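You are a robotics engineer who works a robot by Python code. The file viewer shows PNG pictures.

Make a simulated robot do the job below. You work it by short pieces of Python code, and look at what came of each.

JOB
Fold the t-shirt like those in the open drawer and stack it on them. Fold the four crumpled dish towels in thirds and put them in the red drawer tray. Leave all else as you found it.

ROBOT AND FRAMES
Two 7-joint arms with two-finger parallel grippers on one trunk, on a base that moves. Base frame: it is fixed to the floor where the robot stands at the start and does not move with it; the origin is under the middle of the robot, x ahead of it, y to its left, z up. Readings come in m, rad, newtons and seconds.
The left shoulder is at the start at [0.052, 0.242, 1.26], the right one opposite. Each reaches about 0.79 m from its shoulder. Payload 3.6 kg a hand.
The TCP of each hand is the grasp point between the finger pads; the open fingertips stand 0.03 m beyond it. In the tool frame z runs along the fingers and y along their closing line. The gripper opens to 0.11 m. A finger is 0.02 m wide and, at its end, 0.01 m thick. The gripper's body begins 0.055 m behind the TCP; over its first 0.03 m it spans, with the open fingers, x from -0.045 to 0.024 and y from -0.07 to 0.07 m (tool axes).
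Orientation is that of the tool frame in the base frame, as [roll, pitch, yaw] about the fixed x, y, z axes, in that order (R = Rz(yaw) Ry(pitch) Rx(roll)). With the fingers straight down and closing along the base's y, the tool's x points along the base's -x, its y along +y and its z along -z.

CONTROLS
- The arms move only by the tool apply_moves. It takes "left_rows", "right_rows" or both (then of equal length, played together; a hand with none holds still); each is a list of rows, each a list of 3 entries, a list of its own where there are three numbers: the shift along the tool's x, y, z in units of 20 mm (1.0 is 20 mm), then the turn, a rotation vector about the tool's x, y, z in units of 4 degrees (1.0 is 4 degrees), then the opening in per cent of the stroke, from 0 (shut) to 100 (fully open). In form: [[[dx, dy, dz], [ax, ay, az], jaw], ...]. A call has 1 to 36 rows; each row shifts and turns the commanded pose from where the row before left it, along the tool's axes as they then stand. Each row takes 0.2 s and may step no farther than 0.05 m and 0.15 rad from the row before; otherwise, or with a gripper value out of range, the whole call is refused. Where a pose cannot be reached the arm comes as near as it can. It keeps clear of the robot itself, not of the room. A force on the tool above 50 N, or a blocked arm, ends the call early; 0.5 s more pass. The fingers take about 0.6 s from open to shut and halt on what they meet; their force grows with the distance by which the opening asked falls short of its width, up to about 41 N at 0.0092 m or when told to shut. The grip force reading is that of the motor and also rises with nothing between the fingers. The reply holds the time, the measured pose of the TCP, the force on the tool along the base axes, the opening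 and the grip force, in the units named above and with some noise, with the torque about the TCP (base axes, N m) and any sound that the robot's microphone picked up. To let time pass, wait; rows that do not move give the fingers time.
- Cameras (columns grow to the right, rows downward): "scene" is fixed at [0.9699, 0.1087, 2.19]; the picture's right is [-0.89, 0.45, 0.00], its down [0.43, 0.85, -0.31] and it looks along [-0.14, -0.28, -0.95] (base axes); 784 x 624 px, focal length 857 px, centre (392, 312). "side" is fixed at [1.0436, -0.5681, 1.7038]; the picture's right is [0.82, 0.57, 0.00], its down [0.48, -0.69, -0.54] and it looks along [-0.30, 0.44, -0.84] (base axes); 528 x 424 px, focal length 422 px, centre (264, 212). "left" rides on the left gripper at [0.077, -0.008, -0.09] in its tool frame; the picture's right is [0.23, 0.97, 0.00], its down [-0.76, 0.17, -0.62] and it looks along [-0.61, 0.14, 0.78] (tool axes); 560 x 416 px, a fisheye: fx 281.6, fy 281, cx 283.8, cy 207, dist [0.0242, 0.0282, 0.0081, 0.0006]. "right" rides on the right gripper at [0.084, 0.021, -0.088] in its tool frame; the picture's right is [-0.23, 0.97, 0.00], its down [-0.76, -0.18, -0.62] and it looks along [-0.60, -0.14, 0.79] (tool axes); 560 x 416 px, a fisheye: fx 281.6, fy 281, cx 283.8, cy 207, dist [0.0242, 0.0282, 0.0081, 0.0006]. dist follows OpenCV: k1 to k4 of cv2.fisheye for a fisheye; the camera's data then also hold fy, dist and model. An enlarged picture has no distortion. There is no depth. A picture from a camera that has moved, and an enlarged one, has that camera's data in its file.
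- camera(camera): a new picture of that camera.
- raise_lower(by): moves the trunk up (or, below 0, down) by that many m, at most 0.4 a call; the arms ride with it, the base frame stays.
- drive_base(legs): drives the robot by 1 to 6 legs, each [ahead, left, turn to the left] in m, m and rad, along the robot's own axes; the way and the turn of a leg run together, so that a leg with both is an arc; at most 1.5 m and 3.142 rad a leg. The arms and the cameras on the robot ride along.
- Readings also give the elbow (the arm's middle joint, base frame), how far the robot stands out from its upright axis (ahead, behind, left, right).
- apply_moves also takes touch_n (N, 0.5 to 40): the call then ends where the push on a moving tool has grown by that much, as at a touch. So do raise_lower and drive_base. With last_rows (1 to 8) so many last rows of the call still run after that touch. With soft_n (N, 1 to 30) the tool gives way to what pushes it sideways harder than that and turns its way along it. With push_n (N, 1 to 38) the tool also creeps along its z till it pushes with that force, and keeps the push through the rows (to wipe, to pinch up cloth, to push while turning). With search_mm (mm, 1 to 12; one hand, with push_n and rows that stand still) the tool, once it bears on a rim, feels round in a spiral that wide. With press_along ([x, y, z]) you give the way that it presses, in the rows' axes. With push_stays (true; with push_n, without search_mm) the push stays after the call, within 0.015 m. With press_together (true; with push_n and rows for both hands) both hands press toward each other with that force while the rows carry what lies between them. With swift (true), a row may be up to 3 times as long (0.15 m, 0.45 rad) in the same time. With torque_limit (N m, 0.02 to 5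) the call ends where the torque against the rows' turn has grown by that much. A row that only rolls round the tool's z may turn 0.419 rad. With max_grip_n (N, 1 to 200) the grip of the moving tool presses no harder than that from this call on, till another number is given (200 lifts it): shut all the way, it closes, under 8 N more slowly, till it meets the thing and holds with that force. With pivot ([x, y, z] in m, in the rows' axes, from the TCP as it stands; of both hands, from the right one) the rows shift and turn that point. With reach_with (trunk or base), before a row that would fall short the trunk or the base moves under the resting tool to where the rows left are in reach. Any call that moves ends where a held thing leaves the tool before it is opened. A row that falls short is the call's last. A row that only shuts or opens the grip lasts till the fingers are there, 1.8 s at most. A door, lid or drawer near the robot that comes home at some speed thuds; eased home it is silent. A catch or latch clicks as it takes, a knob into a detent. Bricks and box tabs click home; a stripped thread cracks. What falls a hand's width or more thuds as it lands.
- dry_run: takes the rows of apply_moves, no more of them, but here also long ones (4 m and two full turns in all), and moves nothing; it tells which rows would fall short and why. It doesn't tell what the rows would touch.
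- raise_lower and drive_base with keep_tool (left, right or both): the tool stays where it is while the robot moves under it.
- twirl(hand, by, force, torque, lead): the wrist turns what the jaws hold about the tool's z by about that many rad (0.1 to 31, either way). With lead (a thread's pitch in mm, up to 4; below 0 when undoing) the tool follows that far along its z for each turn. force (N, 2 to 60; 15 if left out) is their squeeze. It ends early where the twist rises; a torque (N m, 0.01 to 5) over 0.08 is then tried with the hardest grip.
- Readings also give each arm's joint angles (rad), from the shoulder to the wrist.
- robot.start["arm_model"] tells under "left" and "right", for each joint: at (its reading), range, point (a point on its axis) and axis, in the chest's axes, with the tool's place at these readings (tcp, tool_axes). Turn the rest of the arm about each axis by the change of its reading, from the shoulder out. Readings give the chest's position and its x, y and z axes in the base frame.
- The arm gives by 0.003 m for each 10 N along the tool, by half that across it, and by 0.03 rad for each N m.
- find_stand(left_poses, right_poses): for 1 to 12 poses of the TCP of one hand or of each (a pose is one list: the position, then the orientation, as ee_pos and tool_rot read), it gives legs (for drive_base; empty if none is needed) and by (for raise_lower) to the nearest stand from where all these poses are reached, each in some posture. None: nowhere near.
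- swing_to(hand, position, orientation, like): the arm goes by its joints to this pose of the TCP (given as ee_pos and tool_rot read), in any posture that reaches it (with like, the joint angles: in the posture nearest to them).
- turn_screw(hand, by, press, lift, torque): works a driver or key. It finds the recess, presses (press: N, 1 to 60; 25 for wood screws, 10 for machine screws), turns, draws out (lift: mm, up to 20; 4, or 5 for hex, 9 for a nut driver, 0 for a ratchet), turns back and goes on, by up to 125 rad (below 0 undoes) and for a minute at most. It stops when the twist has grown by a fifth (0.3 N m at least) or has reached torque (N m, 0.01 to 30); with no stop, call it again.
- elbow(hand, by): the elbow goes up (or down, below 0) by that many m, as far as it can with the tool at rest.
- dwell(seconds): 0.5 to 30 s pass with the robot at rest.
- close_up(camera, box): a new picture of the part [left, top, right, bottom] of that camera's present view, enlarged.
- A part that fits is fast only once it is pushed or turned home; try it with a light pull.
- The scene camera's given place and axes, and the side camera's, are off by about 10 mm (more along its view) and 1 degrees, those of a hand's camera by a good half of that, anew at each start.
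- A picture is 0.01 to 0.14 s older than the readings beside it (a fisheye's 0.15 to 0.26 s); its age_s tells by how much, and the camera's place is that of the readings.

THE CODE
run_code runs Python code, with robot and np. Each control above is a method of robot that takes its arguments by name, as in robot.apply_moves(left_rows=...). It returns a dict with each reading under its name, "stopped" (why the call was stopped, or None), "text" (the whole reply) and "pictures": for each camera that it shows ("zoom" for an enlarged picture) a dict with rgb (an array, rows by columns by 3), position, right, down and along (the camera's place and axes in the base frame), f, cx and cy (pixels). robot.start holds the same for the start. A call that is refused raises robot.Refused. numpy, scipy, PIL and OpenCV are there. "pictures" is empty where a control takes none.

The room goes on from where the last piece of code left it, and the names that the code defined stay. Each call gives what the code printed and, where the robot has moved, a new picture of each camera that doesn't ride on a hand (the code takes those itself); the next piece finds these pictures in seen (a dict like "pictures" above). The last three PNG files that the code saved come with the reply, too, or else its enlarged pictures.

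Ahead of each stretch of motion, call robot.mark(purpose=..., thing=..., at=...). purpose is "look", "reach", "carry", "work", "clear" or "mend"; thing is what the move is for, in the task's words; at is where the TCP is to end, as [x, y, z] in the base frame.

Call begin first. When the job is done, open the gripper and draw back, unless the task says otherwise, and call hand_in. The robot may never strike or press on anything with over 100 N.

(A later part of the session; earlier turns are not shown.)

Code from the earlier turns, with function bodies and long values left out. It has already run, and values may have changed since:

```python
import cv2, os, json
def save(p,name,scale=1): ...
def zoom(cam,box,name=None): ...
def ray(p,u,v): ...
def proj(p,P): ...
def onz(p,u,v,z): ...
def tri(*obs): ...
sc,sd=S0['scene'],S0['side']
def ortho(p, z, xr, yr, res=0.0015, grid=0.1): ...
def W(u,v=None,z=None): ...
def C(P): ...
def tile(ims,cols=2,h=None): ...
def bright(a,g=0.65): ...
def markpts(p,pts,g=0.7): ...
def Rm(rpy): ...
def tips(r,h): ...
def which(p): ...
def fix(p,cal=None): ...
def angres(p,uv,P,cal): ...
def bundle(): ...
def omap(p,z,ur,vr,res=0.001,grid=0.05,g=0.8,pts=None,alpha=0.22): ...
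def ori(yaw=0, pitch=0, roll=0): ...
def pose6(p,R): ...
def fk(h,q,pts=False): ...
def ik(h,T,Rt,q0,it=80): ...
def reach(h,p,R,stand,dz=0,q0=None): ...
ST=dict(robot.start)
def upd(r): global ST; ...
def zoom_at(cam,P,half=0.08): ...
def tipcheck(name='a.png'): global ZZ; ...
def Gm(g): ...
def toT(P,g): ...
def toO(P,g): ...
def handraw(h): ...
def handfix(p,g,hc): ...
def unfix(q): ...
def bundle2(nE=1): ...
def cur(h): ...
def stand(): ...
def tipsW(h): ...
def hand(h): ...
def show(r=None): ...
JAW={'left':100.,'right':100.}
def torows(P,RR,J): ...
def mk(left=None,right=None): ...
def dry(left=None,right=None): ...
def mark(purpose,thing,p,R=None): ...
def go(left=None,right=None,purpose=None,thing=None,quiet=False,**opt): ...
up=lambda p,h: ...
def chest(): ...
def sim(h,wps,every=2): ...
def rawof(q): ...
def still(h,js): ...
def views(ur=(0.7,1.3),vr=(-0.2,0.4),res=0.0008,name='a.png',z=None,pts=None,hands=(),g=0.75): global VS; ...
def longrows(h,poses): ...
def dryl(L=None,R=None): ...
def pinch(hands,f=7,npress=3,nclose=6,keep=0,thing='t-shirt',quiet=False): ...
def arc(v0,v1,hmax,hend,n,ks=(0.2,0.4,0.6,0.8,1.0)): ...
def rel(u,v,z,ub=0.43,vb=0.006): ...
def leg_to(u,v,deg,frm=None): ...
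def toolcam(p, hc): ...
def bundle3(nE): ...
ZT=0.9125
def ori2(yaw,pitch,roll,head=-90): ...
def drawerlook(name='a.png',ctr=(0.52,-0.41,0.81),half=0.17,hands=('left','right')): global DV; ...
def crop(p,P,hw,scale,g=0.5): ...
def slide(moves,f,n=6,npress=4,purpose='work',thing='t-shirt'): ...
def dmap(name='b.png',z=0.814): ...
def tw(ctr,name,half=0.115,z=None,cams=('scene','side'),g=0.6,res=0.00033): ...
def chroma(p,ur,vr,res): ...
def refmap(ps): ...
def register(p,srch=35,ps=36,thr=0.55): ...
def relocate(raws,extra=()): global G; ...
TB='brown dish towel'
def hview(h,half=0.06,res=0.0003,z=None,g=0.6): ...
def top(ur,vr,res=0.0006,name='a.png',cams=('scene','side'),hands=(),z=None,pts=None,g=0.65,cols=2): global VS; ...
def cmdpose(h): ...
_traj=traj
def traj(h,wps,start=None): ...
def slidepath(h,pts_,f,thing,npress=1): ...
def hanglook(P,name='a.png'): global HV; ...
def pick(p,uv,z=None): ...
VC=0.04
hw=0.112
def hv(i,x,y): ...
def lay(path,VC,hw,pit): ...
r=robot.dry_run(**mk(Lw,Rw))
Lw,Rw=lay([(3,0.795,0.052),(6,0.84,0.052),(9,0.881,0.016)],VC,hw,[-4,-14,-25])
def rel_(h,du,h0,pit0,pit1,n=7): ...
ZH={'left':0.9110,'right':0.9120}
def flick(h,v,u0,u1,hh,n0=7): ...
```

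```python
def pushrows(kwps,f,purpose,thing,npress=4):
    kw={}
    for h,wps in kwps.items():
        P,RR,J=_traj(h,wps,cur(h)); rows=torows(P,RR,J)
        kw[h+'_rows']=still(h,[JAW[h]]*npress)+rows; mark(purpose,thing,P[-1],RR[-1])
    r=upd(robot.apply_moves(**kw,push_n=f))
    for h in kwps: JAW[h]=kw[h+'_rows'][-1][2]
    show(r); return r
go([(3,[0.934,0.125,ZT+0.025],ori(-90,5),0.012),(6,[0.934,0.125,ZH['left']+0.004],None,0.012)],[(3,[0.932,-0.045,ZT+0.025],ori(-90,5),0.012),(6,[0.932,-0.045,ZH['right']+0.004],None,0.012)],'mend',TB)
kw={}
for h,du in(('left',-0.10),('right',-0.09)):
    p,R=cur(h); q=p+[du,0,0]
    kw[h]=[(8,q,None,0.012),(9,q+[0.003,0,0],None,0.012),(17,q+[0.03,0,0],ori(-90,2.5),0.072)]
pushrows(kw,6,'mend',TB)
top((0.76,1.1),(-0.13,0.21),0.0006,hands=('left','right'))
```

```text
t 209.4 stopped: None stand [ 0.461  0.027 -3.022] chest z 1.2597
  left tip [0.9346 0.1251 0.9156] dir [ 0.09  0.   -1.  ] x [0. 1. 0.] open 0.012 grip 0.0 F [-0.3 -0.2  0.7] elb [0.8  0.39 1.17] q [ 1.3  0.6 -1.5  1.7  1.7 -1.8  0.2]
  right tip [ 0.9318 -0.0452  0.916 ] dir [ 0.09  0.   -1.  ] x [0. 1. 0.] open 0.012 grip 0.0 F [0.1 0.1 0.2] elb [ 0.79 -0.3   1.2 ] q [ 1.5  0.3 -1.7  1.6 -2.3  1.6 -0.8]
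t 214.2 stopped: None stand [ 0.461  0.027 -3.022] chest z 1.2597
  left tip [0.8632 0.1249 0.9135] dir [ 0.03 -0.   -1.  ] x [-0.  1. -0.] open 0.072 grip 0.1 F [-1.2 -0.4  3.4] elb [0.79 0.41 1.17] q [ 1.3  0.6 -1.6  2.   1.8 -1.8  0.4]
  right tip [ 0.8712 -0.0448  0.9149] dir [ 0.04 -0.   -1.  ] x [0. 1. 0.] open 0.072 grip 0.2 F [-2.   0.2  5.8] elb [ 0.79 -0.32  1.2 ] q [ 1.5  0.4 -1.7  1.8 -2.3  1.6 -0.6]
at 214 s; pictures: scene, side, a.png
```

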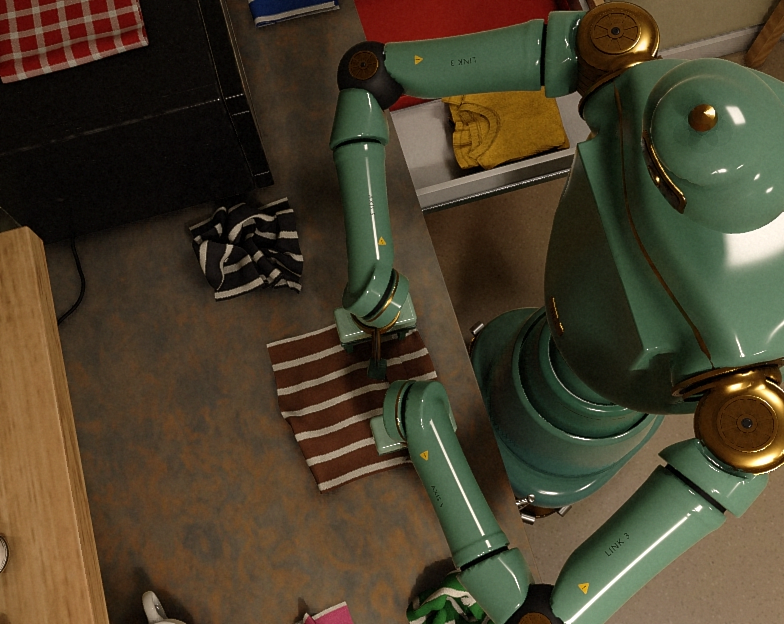

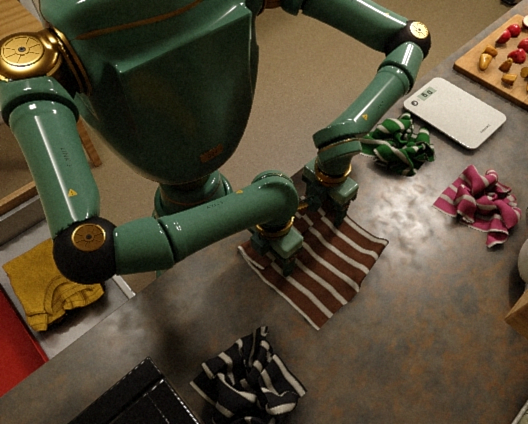

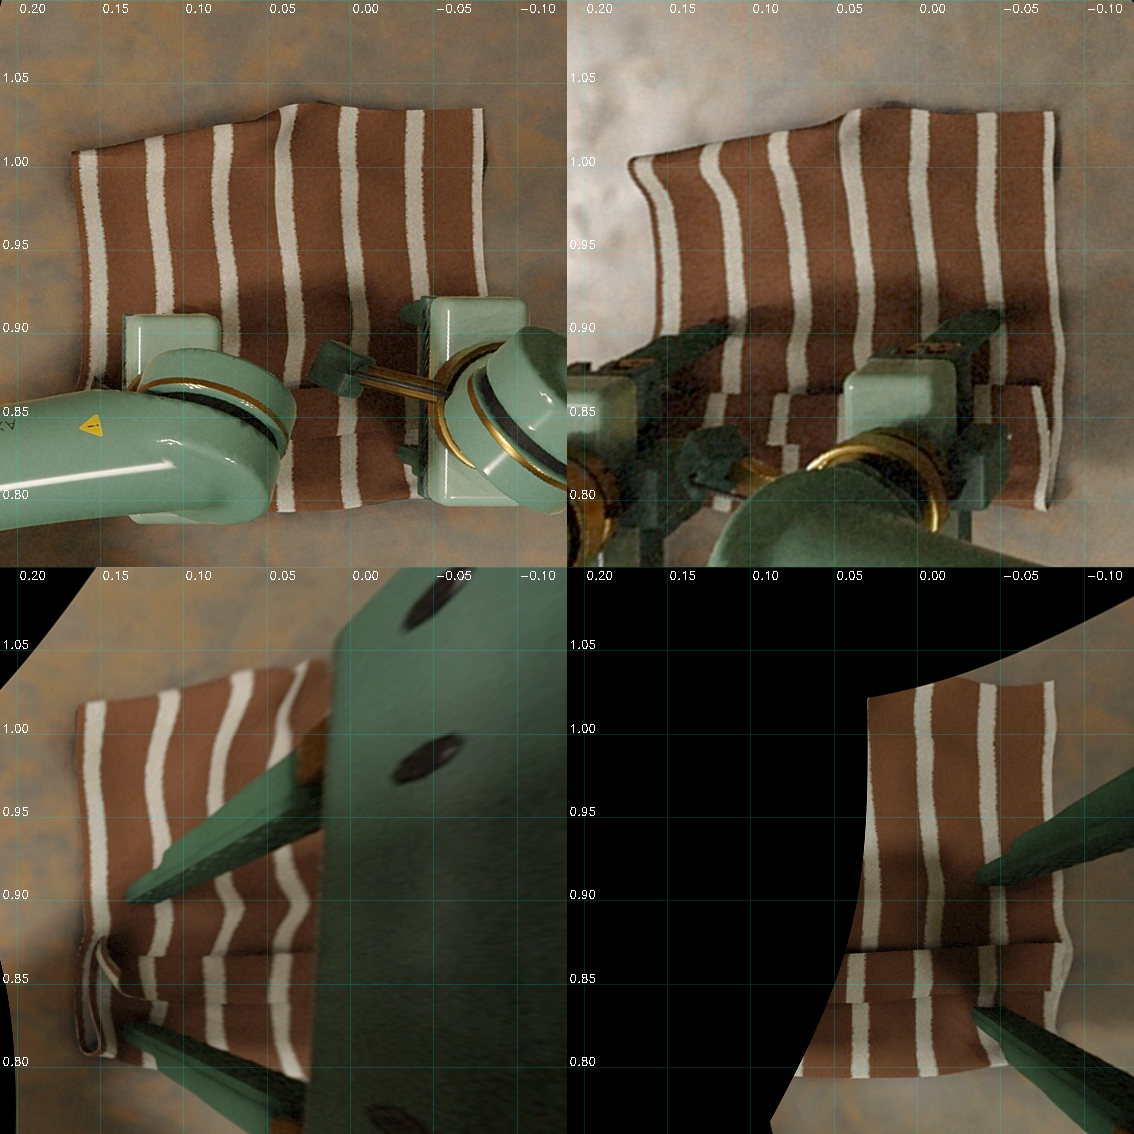

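```python
a=zoom_at('scene',W(1.01,0.12,ZT),0.09);b=zoom_at('side',W(1.01,0.12,ZT),0.09)
save(tile([bright(a,0.55),cv2.resize(bright(b,0.55),(784,624)),cv2.resize(bright(VS[2],0.55),(784,582)),cv2.resize(bright(VS[3],0.55),(784,582))]),'a.png')
```

```text
at 214 s; pictures: a.png
```

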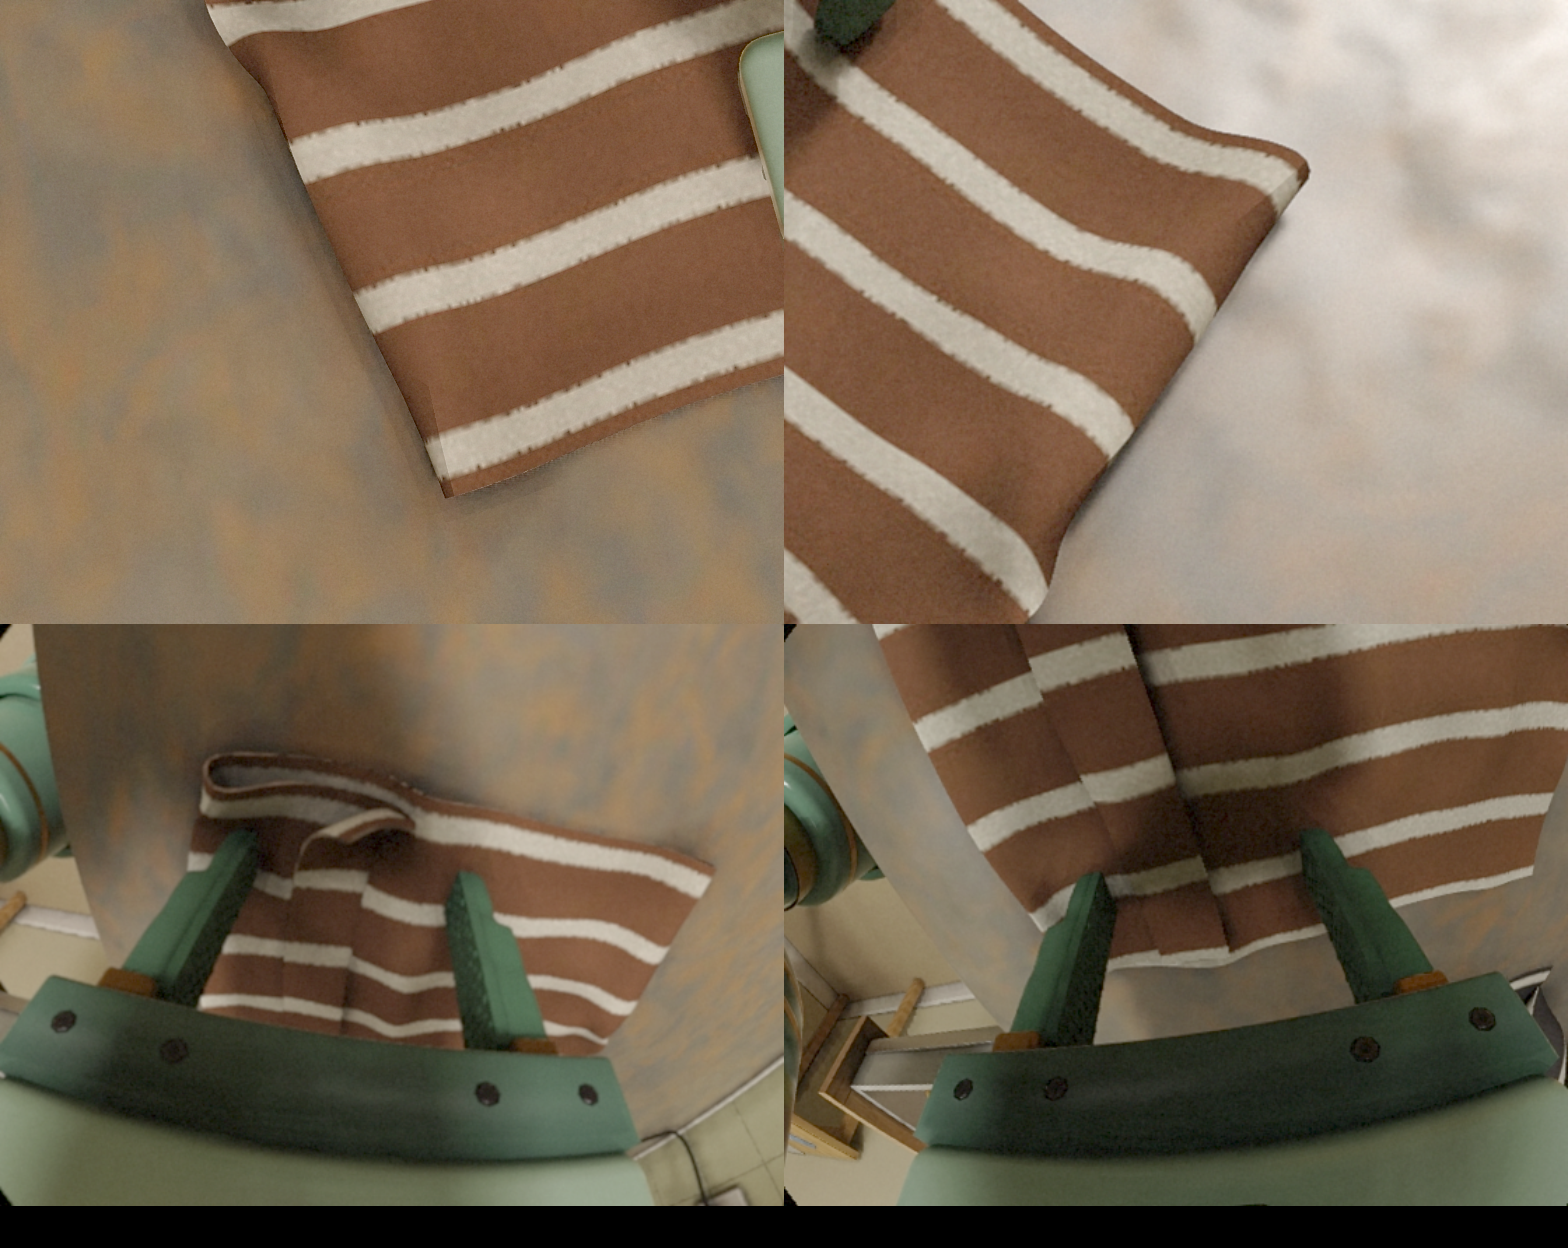

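```python
print('A',pick(fix(sc),(303,585)))
gl=np.array([0.926,0.146,ZH['left']]);gr=np.array([0.921,-0.067,ZH['right']])
go([(2,[0.866,0.126,ZT+0.018],ori(-90),0.07),(7,gl+[0,0,0.014],None,0.04),(9,gl+[0,0,0.002],None,0.04)],[(2,[0.873,-0.046,ZT+0.018],ori(-90),0.07),(7,gr+[0,0,0.014],None,0.04),(9,gr+[0,0,0.002],None,0.04)],'reach',TB,quiet=True)
ims=[hview(h,0.06,0.0004)[0] for h in('left','right')]
def pinch2(hands,f=9,npress=3,nclose=6,thing=TB):
    kw={}
    for h in hands:
        kw[h+'_rows']=still(h,[JAW[h]]*npress)+[[[0,0.03*(-1)**i,0],[0,0,0],float(j)] for i,j in enumerate(np.linspace(JAW[h],0,nclose+1)[1:])]+still(h,[0]); mark('work',thing,cur(h)[0],cur(h)[1])
    r=upd(robot.apply_moves(**kw,push_n=f))
    for h in hands: JAW[h]=0.
    show(r); return all(ST[h+'_opening']>0.0007 and ST[h+'_grip_force']>15 for h in hands)
ok=pinch2(['left','right'])
save(tile(ims+[crop(hand(h),W(cur(h)[0]),70,2.14,0.6) for h in('left','right')]),'b.png')
if ok:
    VC=0.04;hw=0.109
    go([(6,[0.93,VC+hw,ZT+0.12],ori(-90,4),0),(13,[0.96,VC+hw,ZT+0.26],ori(-90,14),0)],[(6,[0.927,VC-hw,ZT+0.12],ori(-90,4),0),(13,[0.96,VC-hw,ZT+0.26],ori(-90,14),0)],'work',TB)
    hanglook([0.95,VC,ZT+0.12])
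```

```text
A [1.0653 0.2858 0.9135]
t 228.9 stopped: None stand [ 0.461  0.027 -3.022] chest z 1.2598
  left tip [0.9271 0.1453 0.9123] dir [ 0.01  0.   -1.  ] x [0. 1. 0.] open 0.0024 grip 17.3 F [-1.1 -0.5  7.6] elb [0.79 0.4  1.17] q [ 1.3  0.6 -1.5  1.7  1.8 -1.8  0.2]
  right tip [ 0.9216 -0.0662  0.9129] dir [ 0.01 -0.   -1.  ] x [-0.  1. -0.] open 0.002 grip 32.2 F [-0.1  1.5  9.9] elb [ 0.79 -0.32  1.2 ] q [ 1.5  0.4 -1.7  1.6 -2.2  1.6 -0.8]
t 232.0 stopped: None stand [ 0.461  0.027 -3.022] chest z 1.2594
  left tip [0.9602 0.1495 1.1715] dir [ 0.24 -0.01 -0.97] x [-0.    1.   -0.01] open 0.0024 grip 17.1 F [-0.2 -3.9  0.4] elb [0.79 0.41 1.32] q [ 1.9  0.6 -1.5  1.8  2.3 -2.1  0.4]
  right tip [ 0.9608 -0.0684  1.1718] dir [ 0.24  0.01 -0.97] x [-0.    1.    0.01] open 0.0016 grip 32.7 F [-0.1  4.1  0.4] elb [ 0.77 -0.33  1.36] q [ 2.   0.4 -1.6  1.6 -2.1  1.9 -1. ]
at 233 s; pictures: scene, side, b.png, a.png
```

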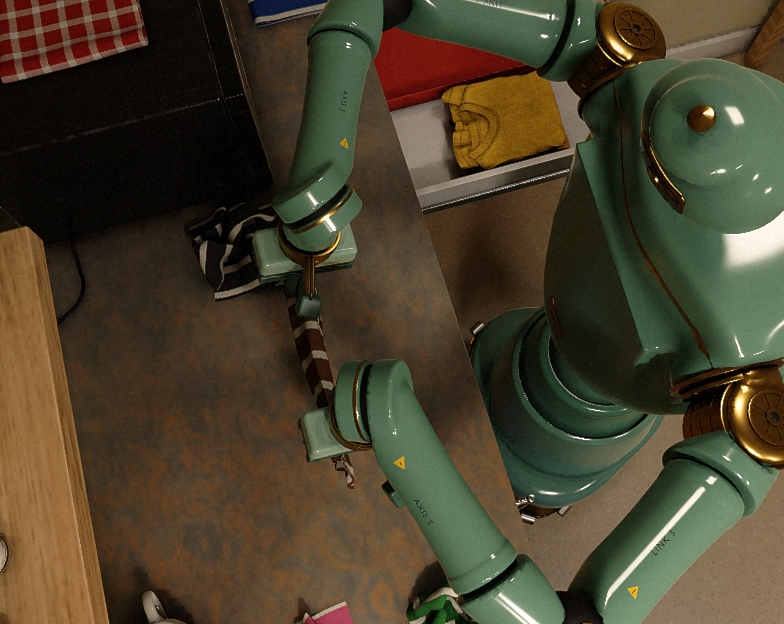

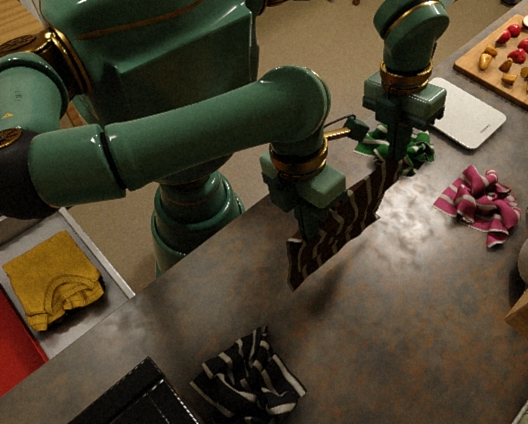

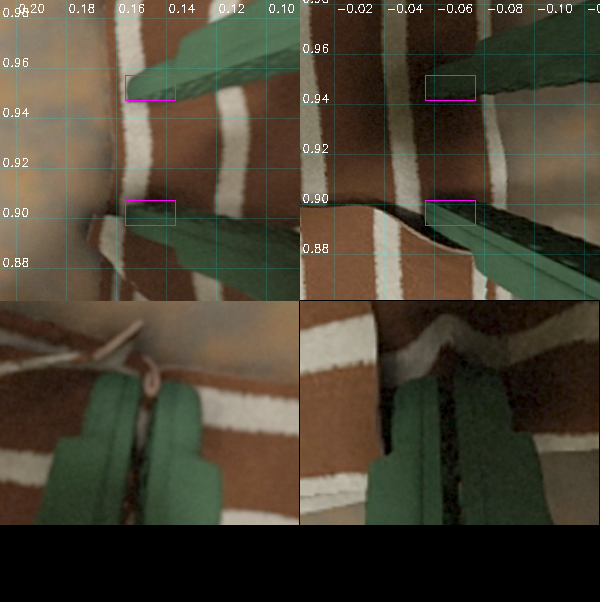

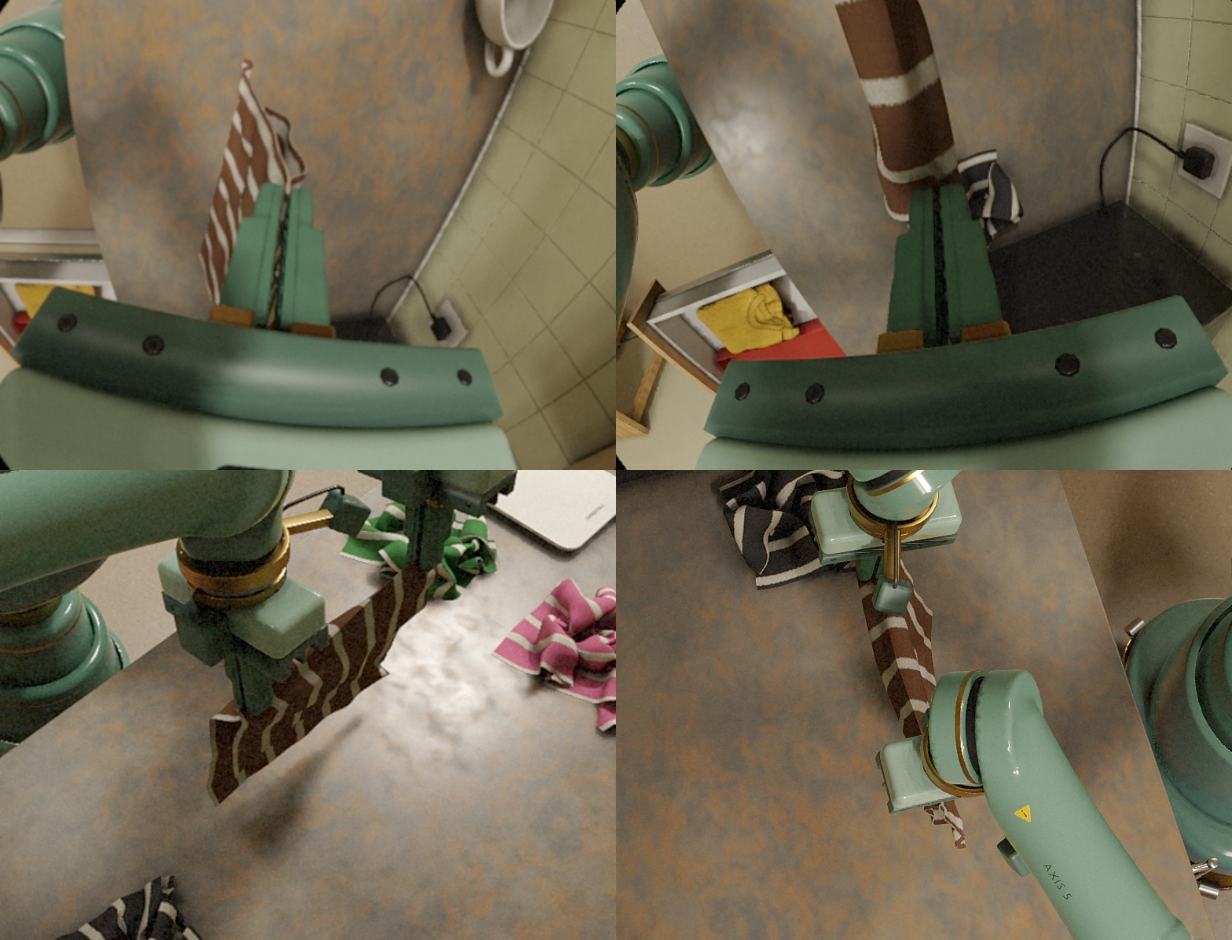

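```python
P,e=tri(hv(0,247,62),hv(3,963,846)); print(C(P),e)
hw=0.1072
Lw,Rw=lay([(2,0.965,0.238),(4,0.94,0.214),(6,0.905,0.196),(9,0.86,0.162),(12,0.82,0.122)],VC,hw,[14,12,10,6,2])
go(Lw,Rw,'work',TB)
top((0.76,1.02),(-0.12,0.2),0.0005,hands=('left','right'))
save(tile([bright(p,0.6) for p in VS[2:]]),'b.png',1.2)
```

```text
[0.9493 0.1805 1.0025] [0.0017, 0.0017]
t 236.6 stopped: None stand [ 0.461  0.027 -3.022] chest z 1.2604
  left tip [0.8197 0.1479 1.0346] dir [ 0.04  0.   -1.  ] x [-0.  1.  0.] open 0.0024 grip 17.0 F [ 0.1 -2.2  0.6] elb [0.79 0.43 1.26] q [ 1.7  0.7 -1.6  2.3  2.1 -1.9  0.6]
  right tip [ 0.8207 -0.0679  1.0329] dir [ 0.04 -0.01 -1.  ] x [-0.    1.   -0.01] open 0.0016 grip 32.4 F [-0.2  2.7  0.3] elb [ 0.78 -0.35  1.27] q [ 1.7  0.5 -1.7  2.1 -2.2  1.8 -0.6]
at 237 s; pictures: scene, side, a.png, b.png
```

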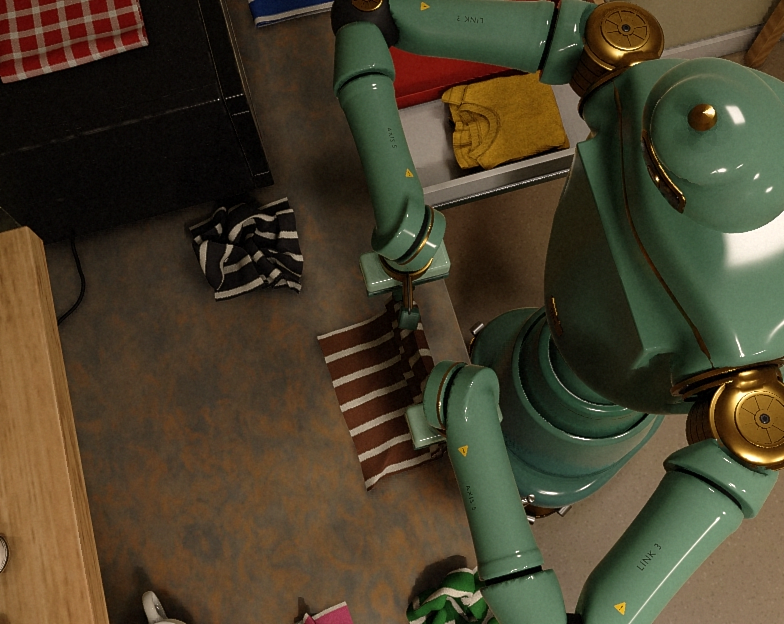

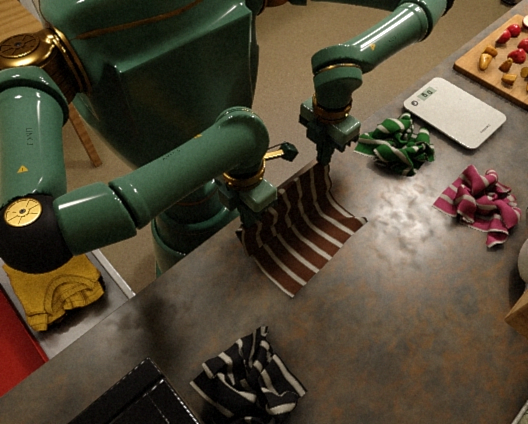

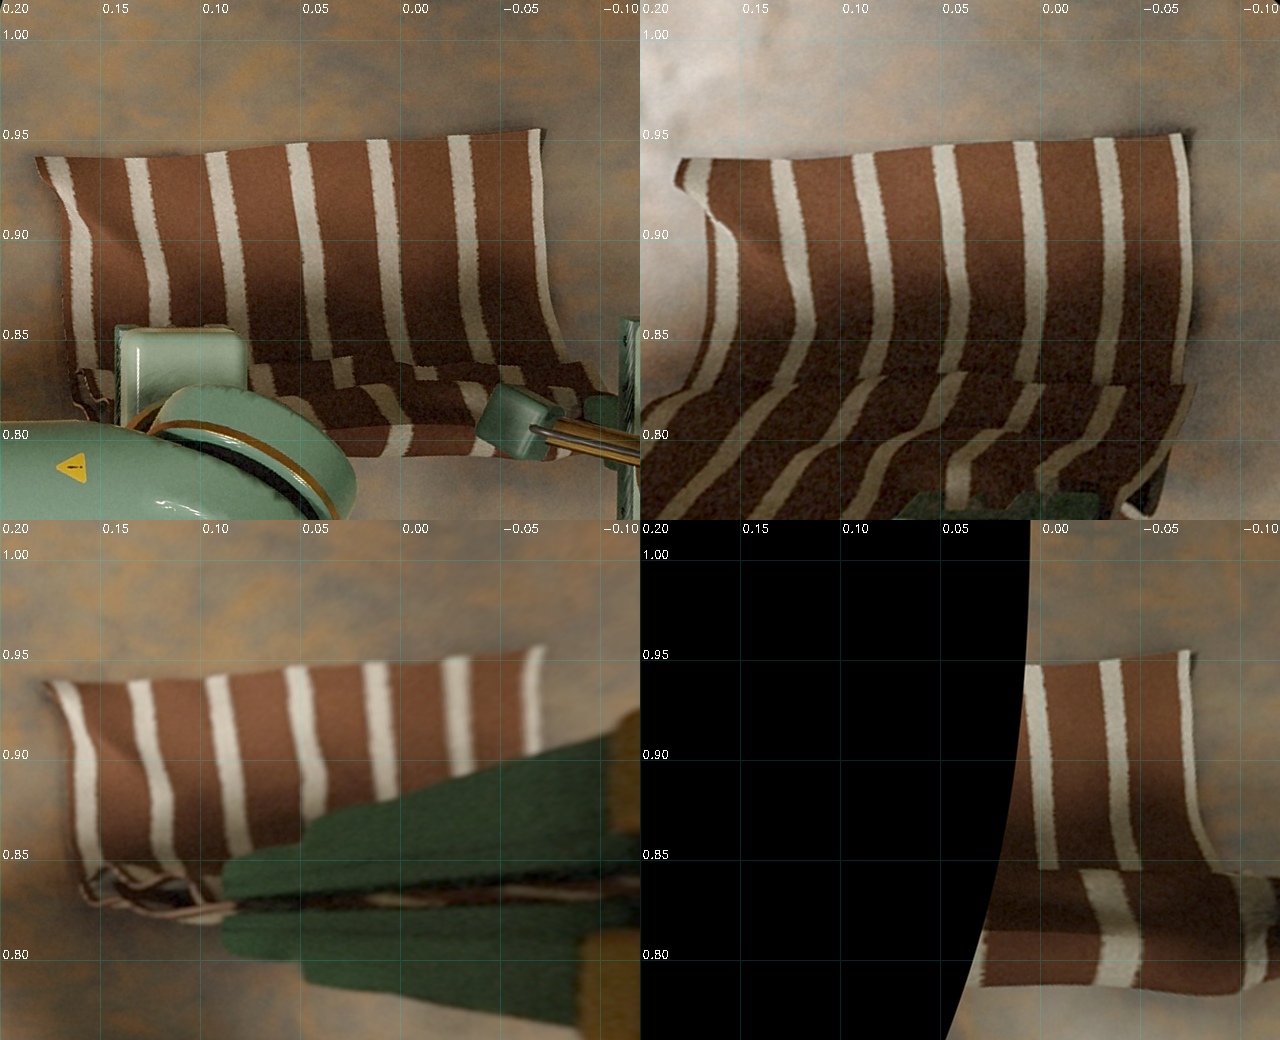

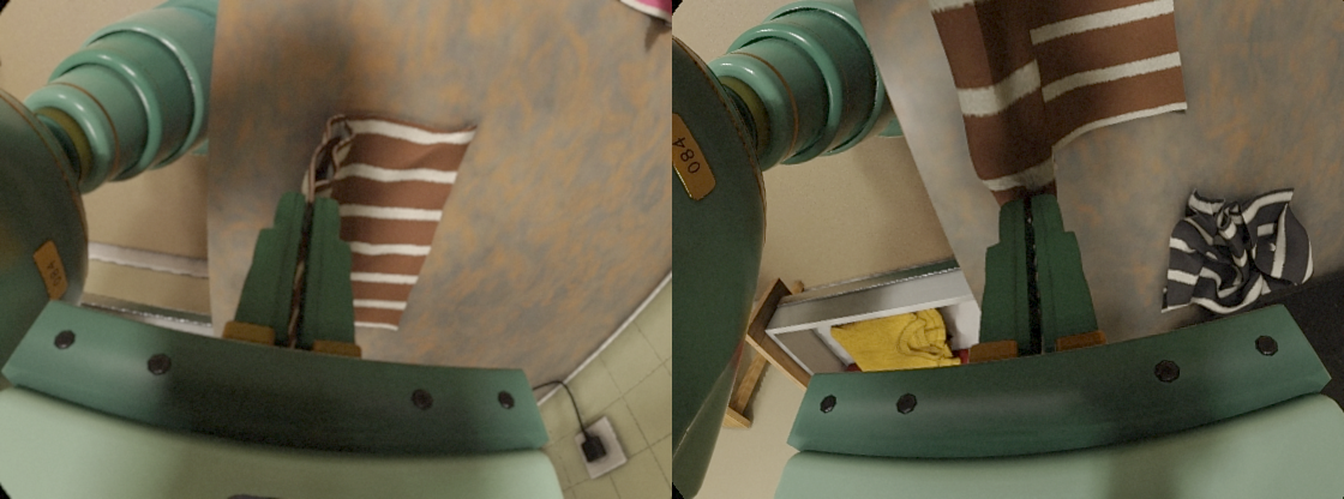

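```python
path=[(2,0.826,0.104),(4,0.843,0.092),(6,0.865,0.08),(9,0.902,0.048),(12,0.929,0.016)]
Lw,Rw=lay(path,VC,0.1065,[0,-3,-8,-16,-25])
for i,(t,p,R,j) in enumerate(Lw): p[0]-=0.005*t/12
for i,(t,p,R,j) in enumerate(Rw): p[0]+=0.005*t/12
go(Lw,Rw,'work',TB)
top((0.76,1.02),(-0.12,0.2),0.0005,hands=('left','right'))
save(tile([bright(p,0.6) for p in VS[2:]]),'b.png',1.2)
```

```text
t 239.7 stopped: None stand [ 0.461  0.027 -3.022] chest z 1.2604
  left tip [0.9232 0.1463 0.9277] dir [-0.43 -0.   -0.9 ] x [ 0.  1. -0.] open 0.0024 grip 16.6 F [-0.3 -0.4  0.8] elb [0.82 0.35 1.19] q [ 1.4  0.4 -1.6  1.2  2.4 -2.  -0. ]
  right tip [ 0.9338 -0.0669  0.9292] dir [-0.42  0.   -0.91] x [0.01 1.   0.  ] open 0.0016 grip 32.2 F [-0.2  0.9  0.2] elb [ 0.8  -0.24  1.21] q [ 1.5  0.1 -1.8  0.9 -1.8  1.9 -1.5]
at 240 s; pictures: scene, side, a.png, b.png
```

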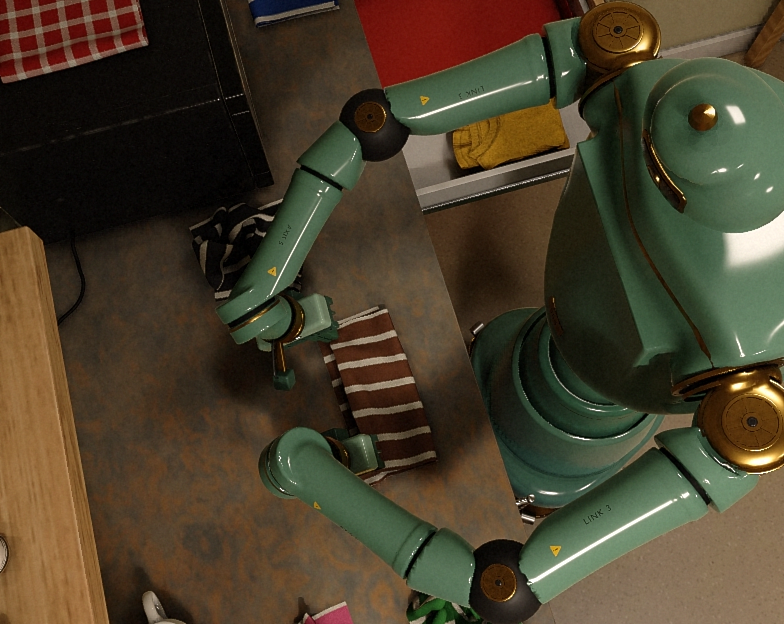

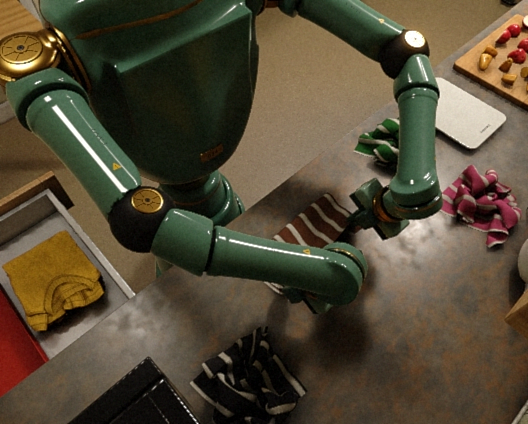

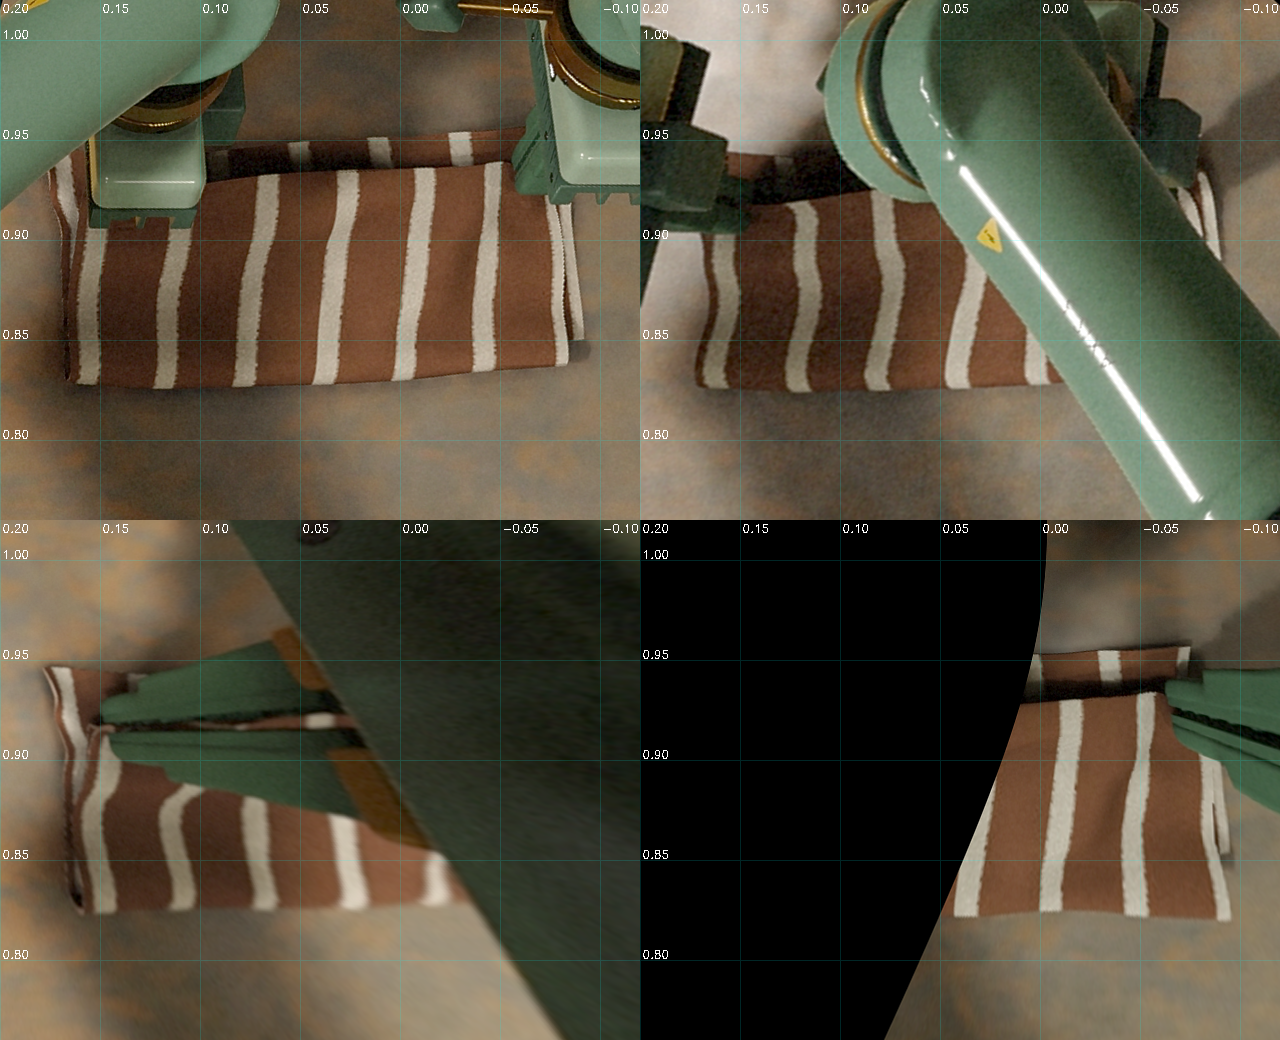

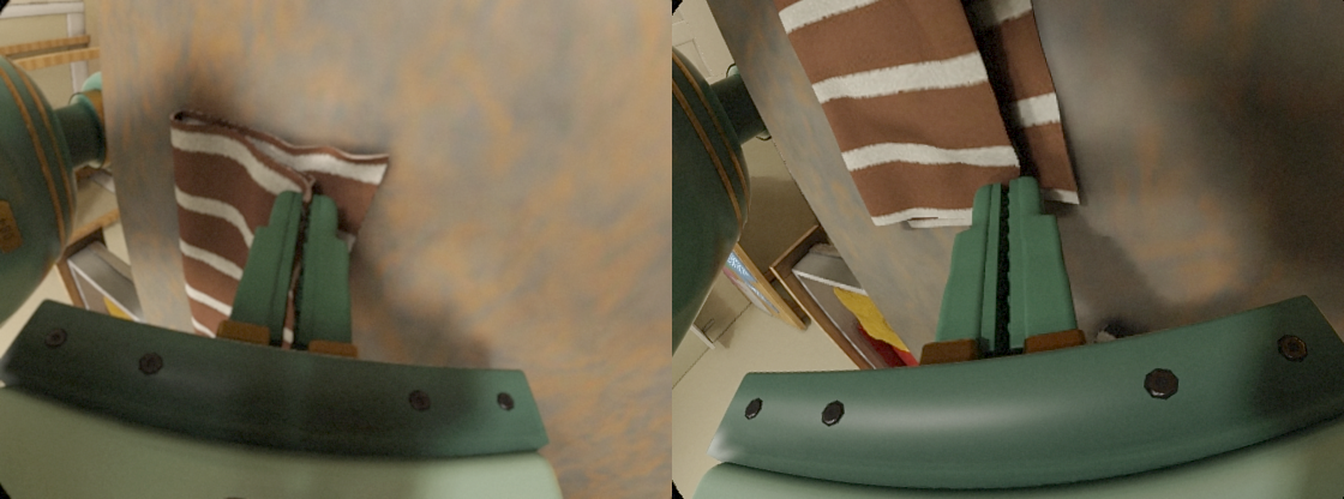

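```python
def relfold(h,sg=1):
    p,R=cur(h); return [(2,[p[0]+sg*0.005,p[1],p[2]],None,0.02),(5,[p[0]+sg*0.03,p[1],p[2]-0.002],None,0.024),(8,[p[0]+sg*0.04,p[1],ZT+0.05],ori(-90,-sg*12),0.03)]
Lw=relfold('left')+[(17,[0.86,0.27,ZT+0.13],ori(-90),0.04)]
Rw=relfold('right')+[(17,[0.895,-0.042,ZT+0.045],ori(-10,13),0.045)]
r=robot.dry_run(**mk(Lw,Rw));print(r['text'][:200])
if 'every row' in r['text']:
    go(Lw,Rw,'clear',TB)
    top((0.78,1.0),(-0.13,0.2),0.0005,hands=('right',),z=ZT+0.006,pts=[C(t) for t in tipsW('right')])
```

```text
STEP TOO LONG right_rows 0.01851968567766508 0.16131652287367987
every row is in reach
STEP TOO LONG right_rows 0.01851968567766508 0.16131652287367987
Traceback (most recent call last):
  File "code75", line 8, in <module>
    go(Lw,Rw,'clear',TB)
    ~~^^^^^^^^^^^^^^^^^^
  File "code14", line 59, in go
    r=upd(robot.apply_moves(**{a:b[i:i+m] for a,b in kw.items()},**opt))
          ~~~~~~~~~~~~~~~~~^^^^^^^^^^^^^^^^^^^^^^^^^^^^^^^^^^^^^^^^^^^^
Refused: row 9 steps farther than a row can; nothing moved
at 240 s; pictures: scene, side
```

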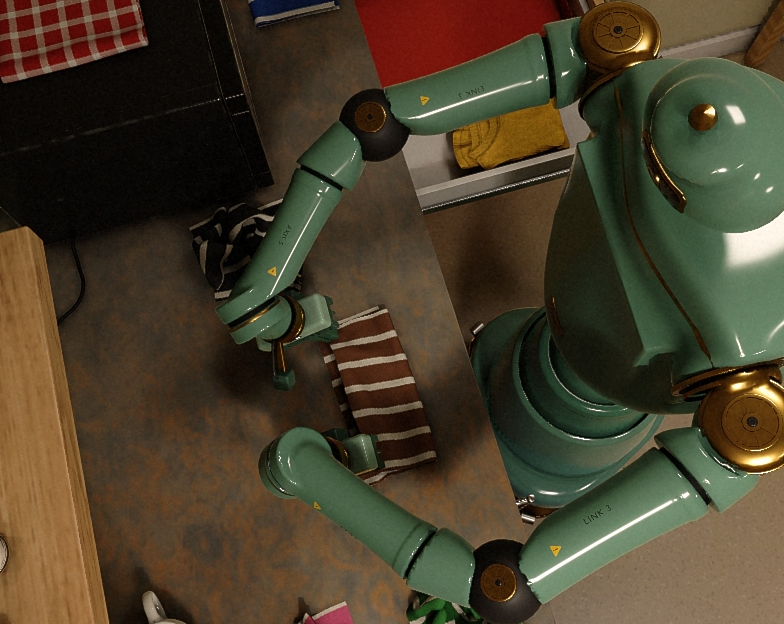

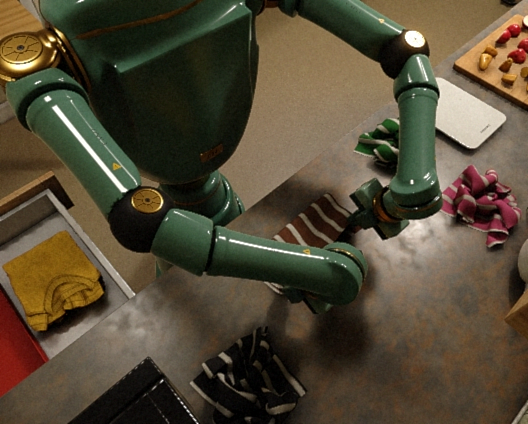

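```python
Lw=relfold('left')+[(20,[0.86,0.27,ZT+0.13],ori(-90),0.04)]
Rw=relfold('right')+[(20,[0.895,-0.042,ZT+0.045],ori(-10,13),0.045)]
for w in Lw: print(w[0],np.round(w[1],3),w[3])
for w in Rw: print(w[0],np.round(w[1],3),w[3])
print(robot.dry_run(**mk(Lw,Rw))['text'][:600])
```

```text
2 [0.928 0.146 0.928] 0.02
5 [0.953 0.146 0.926] 0.024
8 [0.963 0.146 0.962] 0.03
20 [0.86  0.27  1.042] 0.04
2 [ 0.939 -0.067  0.929] 0.02
5 [ 0.964 -0.067  0.927] 0.024
8 [ 0.974 -0.067  0.962] 0.03
20 [ 0.895 -0.042  0.958] 0.045
every row is in reach
at 240 s; pictures: scene, side
```

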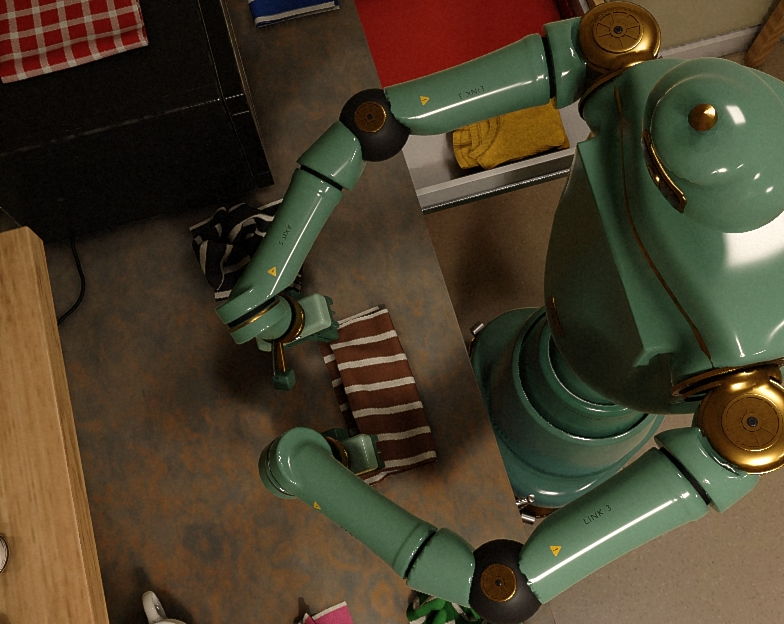

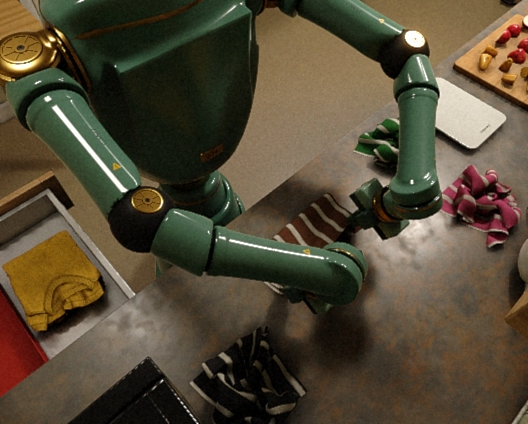

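```python
go(Lw,Rw,'clear',TB)
top((0.74,1.14),(-0.2,0.3),0.0007,hands=('left','right'))
```

```text
t 244.5 stopped: None stand [ 0.461  0.027 -3.022] chest z 1.2604
  left tip [0.8603 0.2692 1.0428] dir [ 0.01  0.   -1.  ] x [-0.  1.  0.] open 0.0396 grip 0.1 F [-0.5 -0.   0.8] elb [0.71 0.52 1.26] q [ 1.6  1.1 -1.5  2.2  2.2 -1.9  0.2]
  right tip [ 0.8941 -0.0422  0.9579] dir [ 0.22 -0.   -0.97] x [-0.96  0.17 -0.22] open 0.0448 grip 0.1 F [-0.1  0.1  0.1] elb [ 0.79 -0.31  1.27] q [ 1.7  0.3 -2.   1.9 -2.3  1.4 -1.8]
at 245 s; pictures: scene, side, a.png
```

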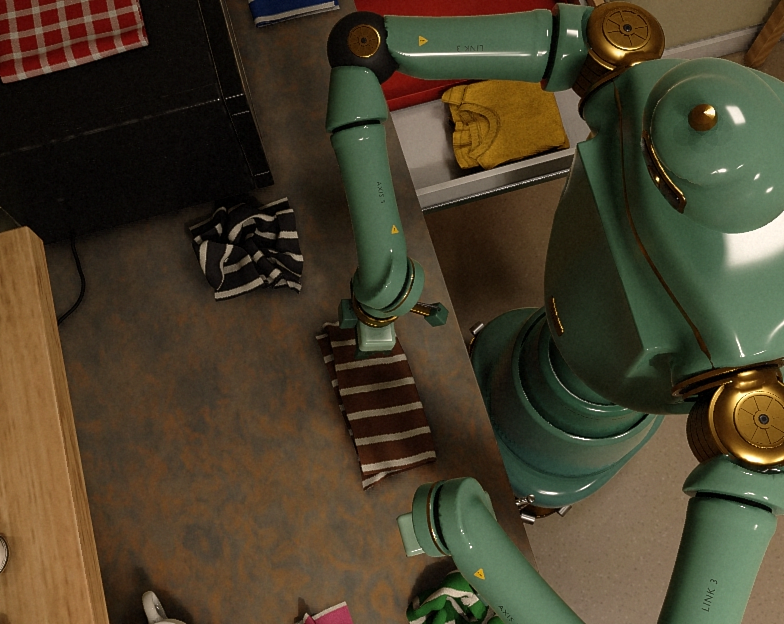

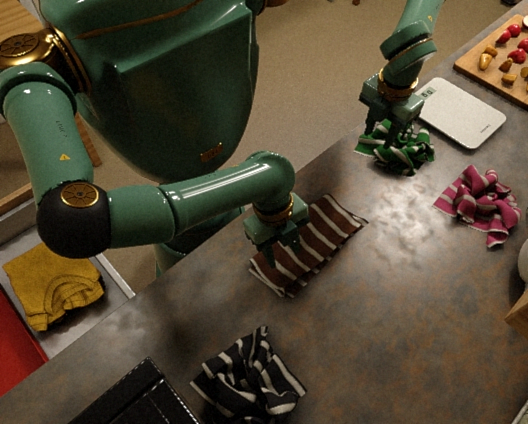

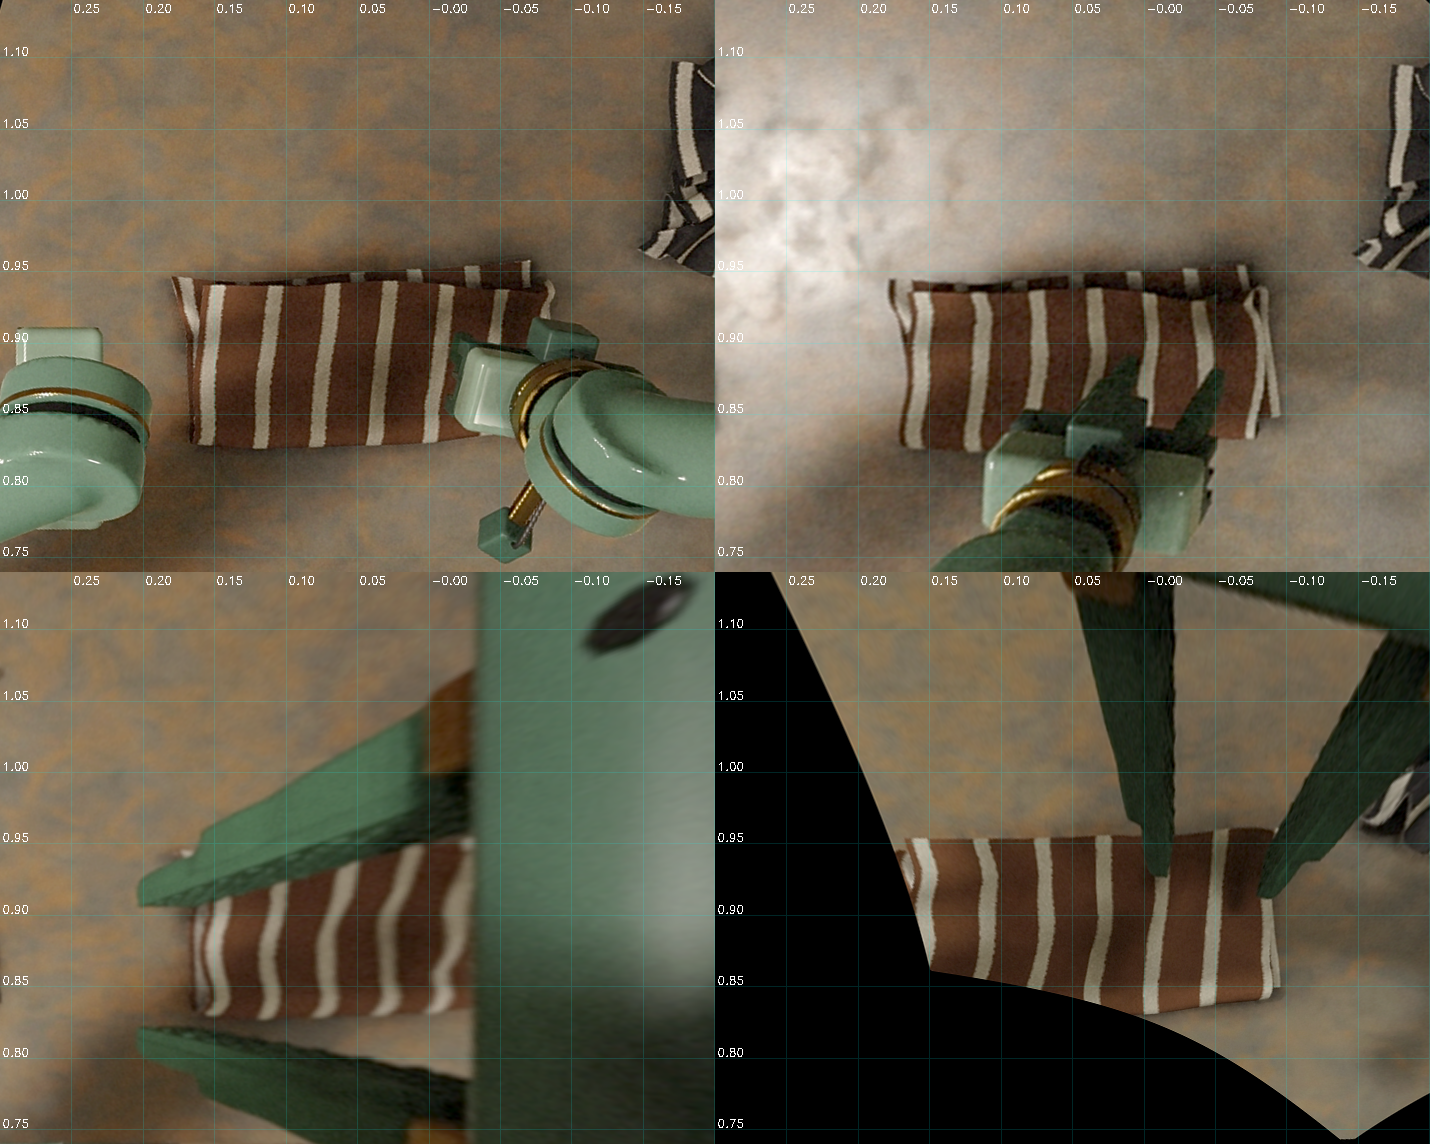

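```python
import inspect
z1=zoom_at('side',W([0.89,0.04,ZT]),70)
z2=zoom_at('scene',W([0.89,0.04,ZT]),110)
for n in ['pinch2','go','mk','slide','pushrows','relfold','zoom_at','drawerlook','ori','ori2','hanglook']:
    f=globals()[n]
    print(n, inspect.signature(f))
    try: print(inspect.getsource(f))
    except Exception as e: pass
```

```text
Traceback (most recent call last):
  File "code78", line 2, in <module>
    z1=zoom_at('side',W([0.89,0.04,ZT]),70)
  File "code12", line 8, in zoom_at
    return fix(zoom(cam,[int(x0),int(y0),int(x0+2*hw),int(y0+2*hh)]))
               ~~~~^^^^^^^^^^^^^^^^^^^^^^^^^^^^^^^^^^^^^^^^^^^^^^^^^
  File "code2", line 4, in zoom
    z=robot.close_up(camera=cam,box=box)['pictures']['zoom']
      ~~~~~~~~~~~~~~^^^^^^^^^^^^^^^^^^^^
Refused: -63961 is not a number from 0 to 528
at 245 s; pictures: none, as the robot has not moved
```

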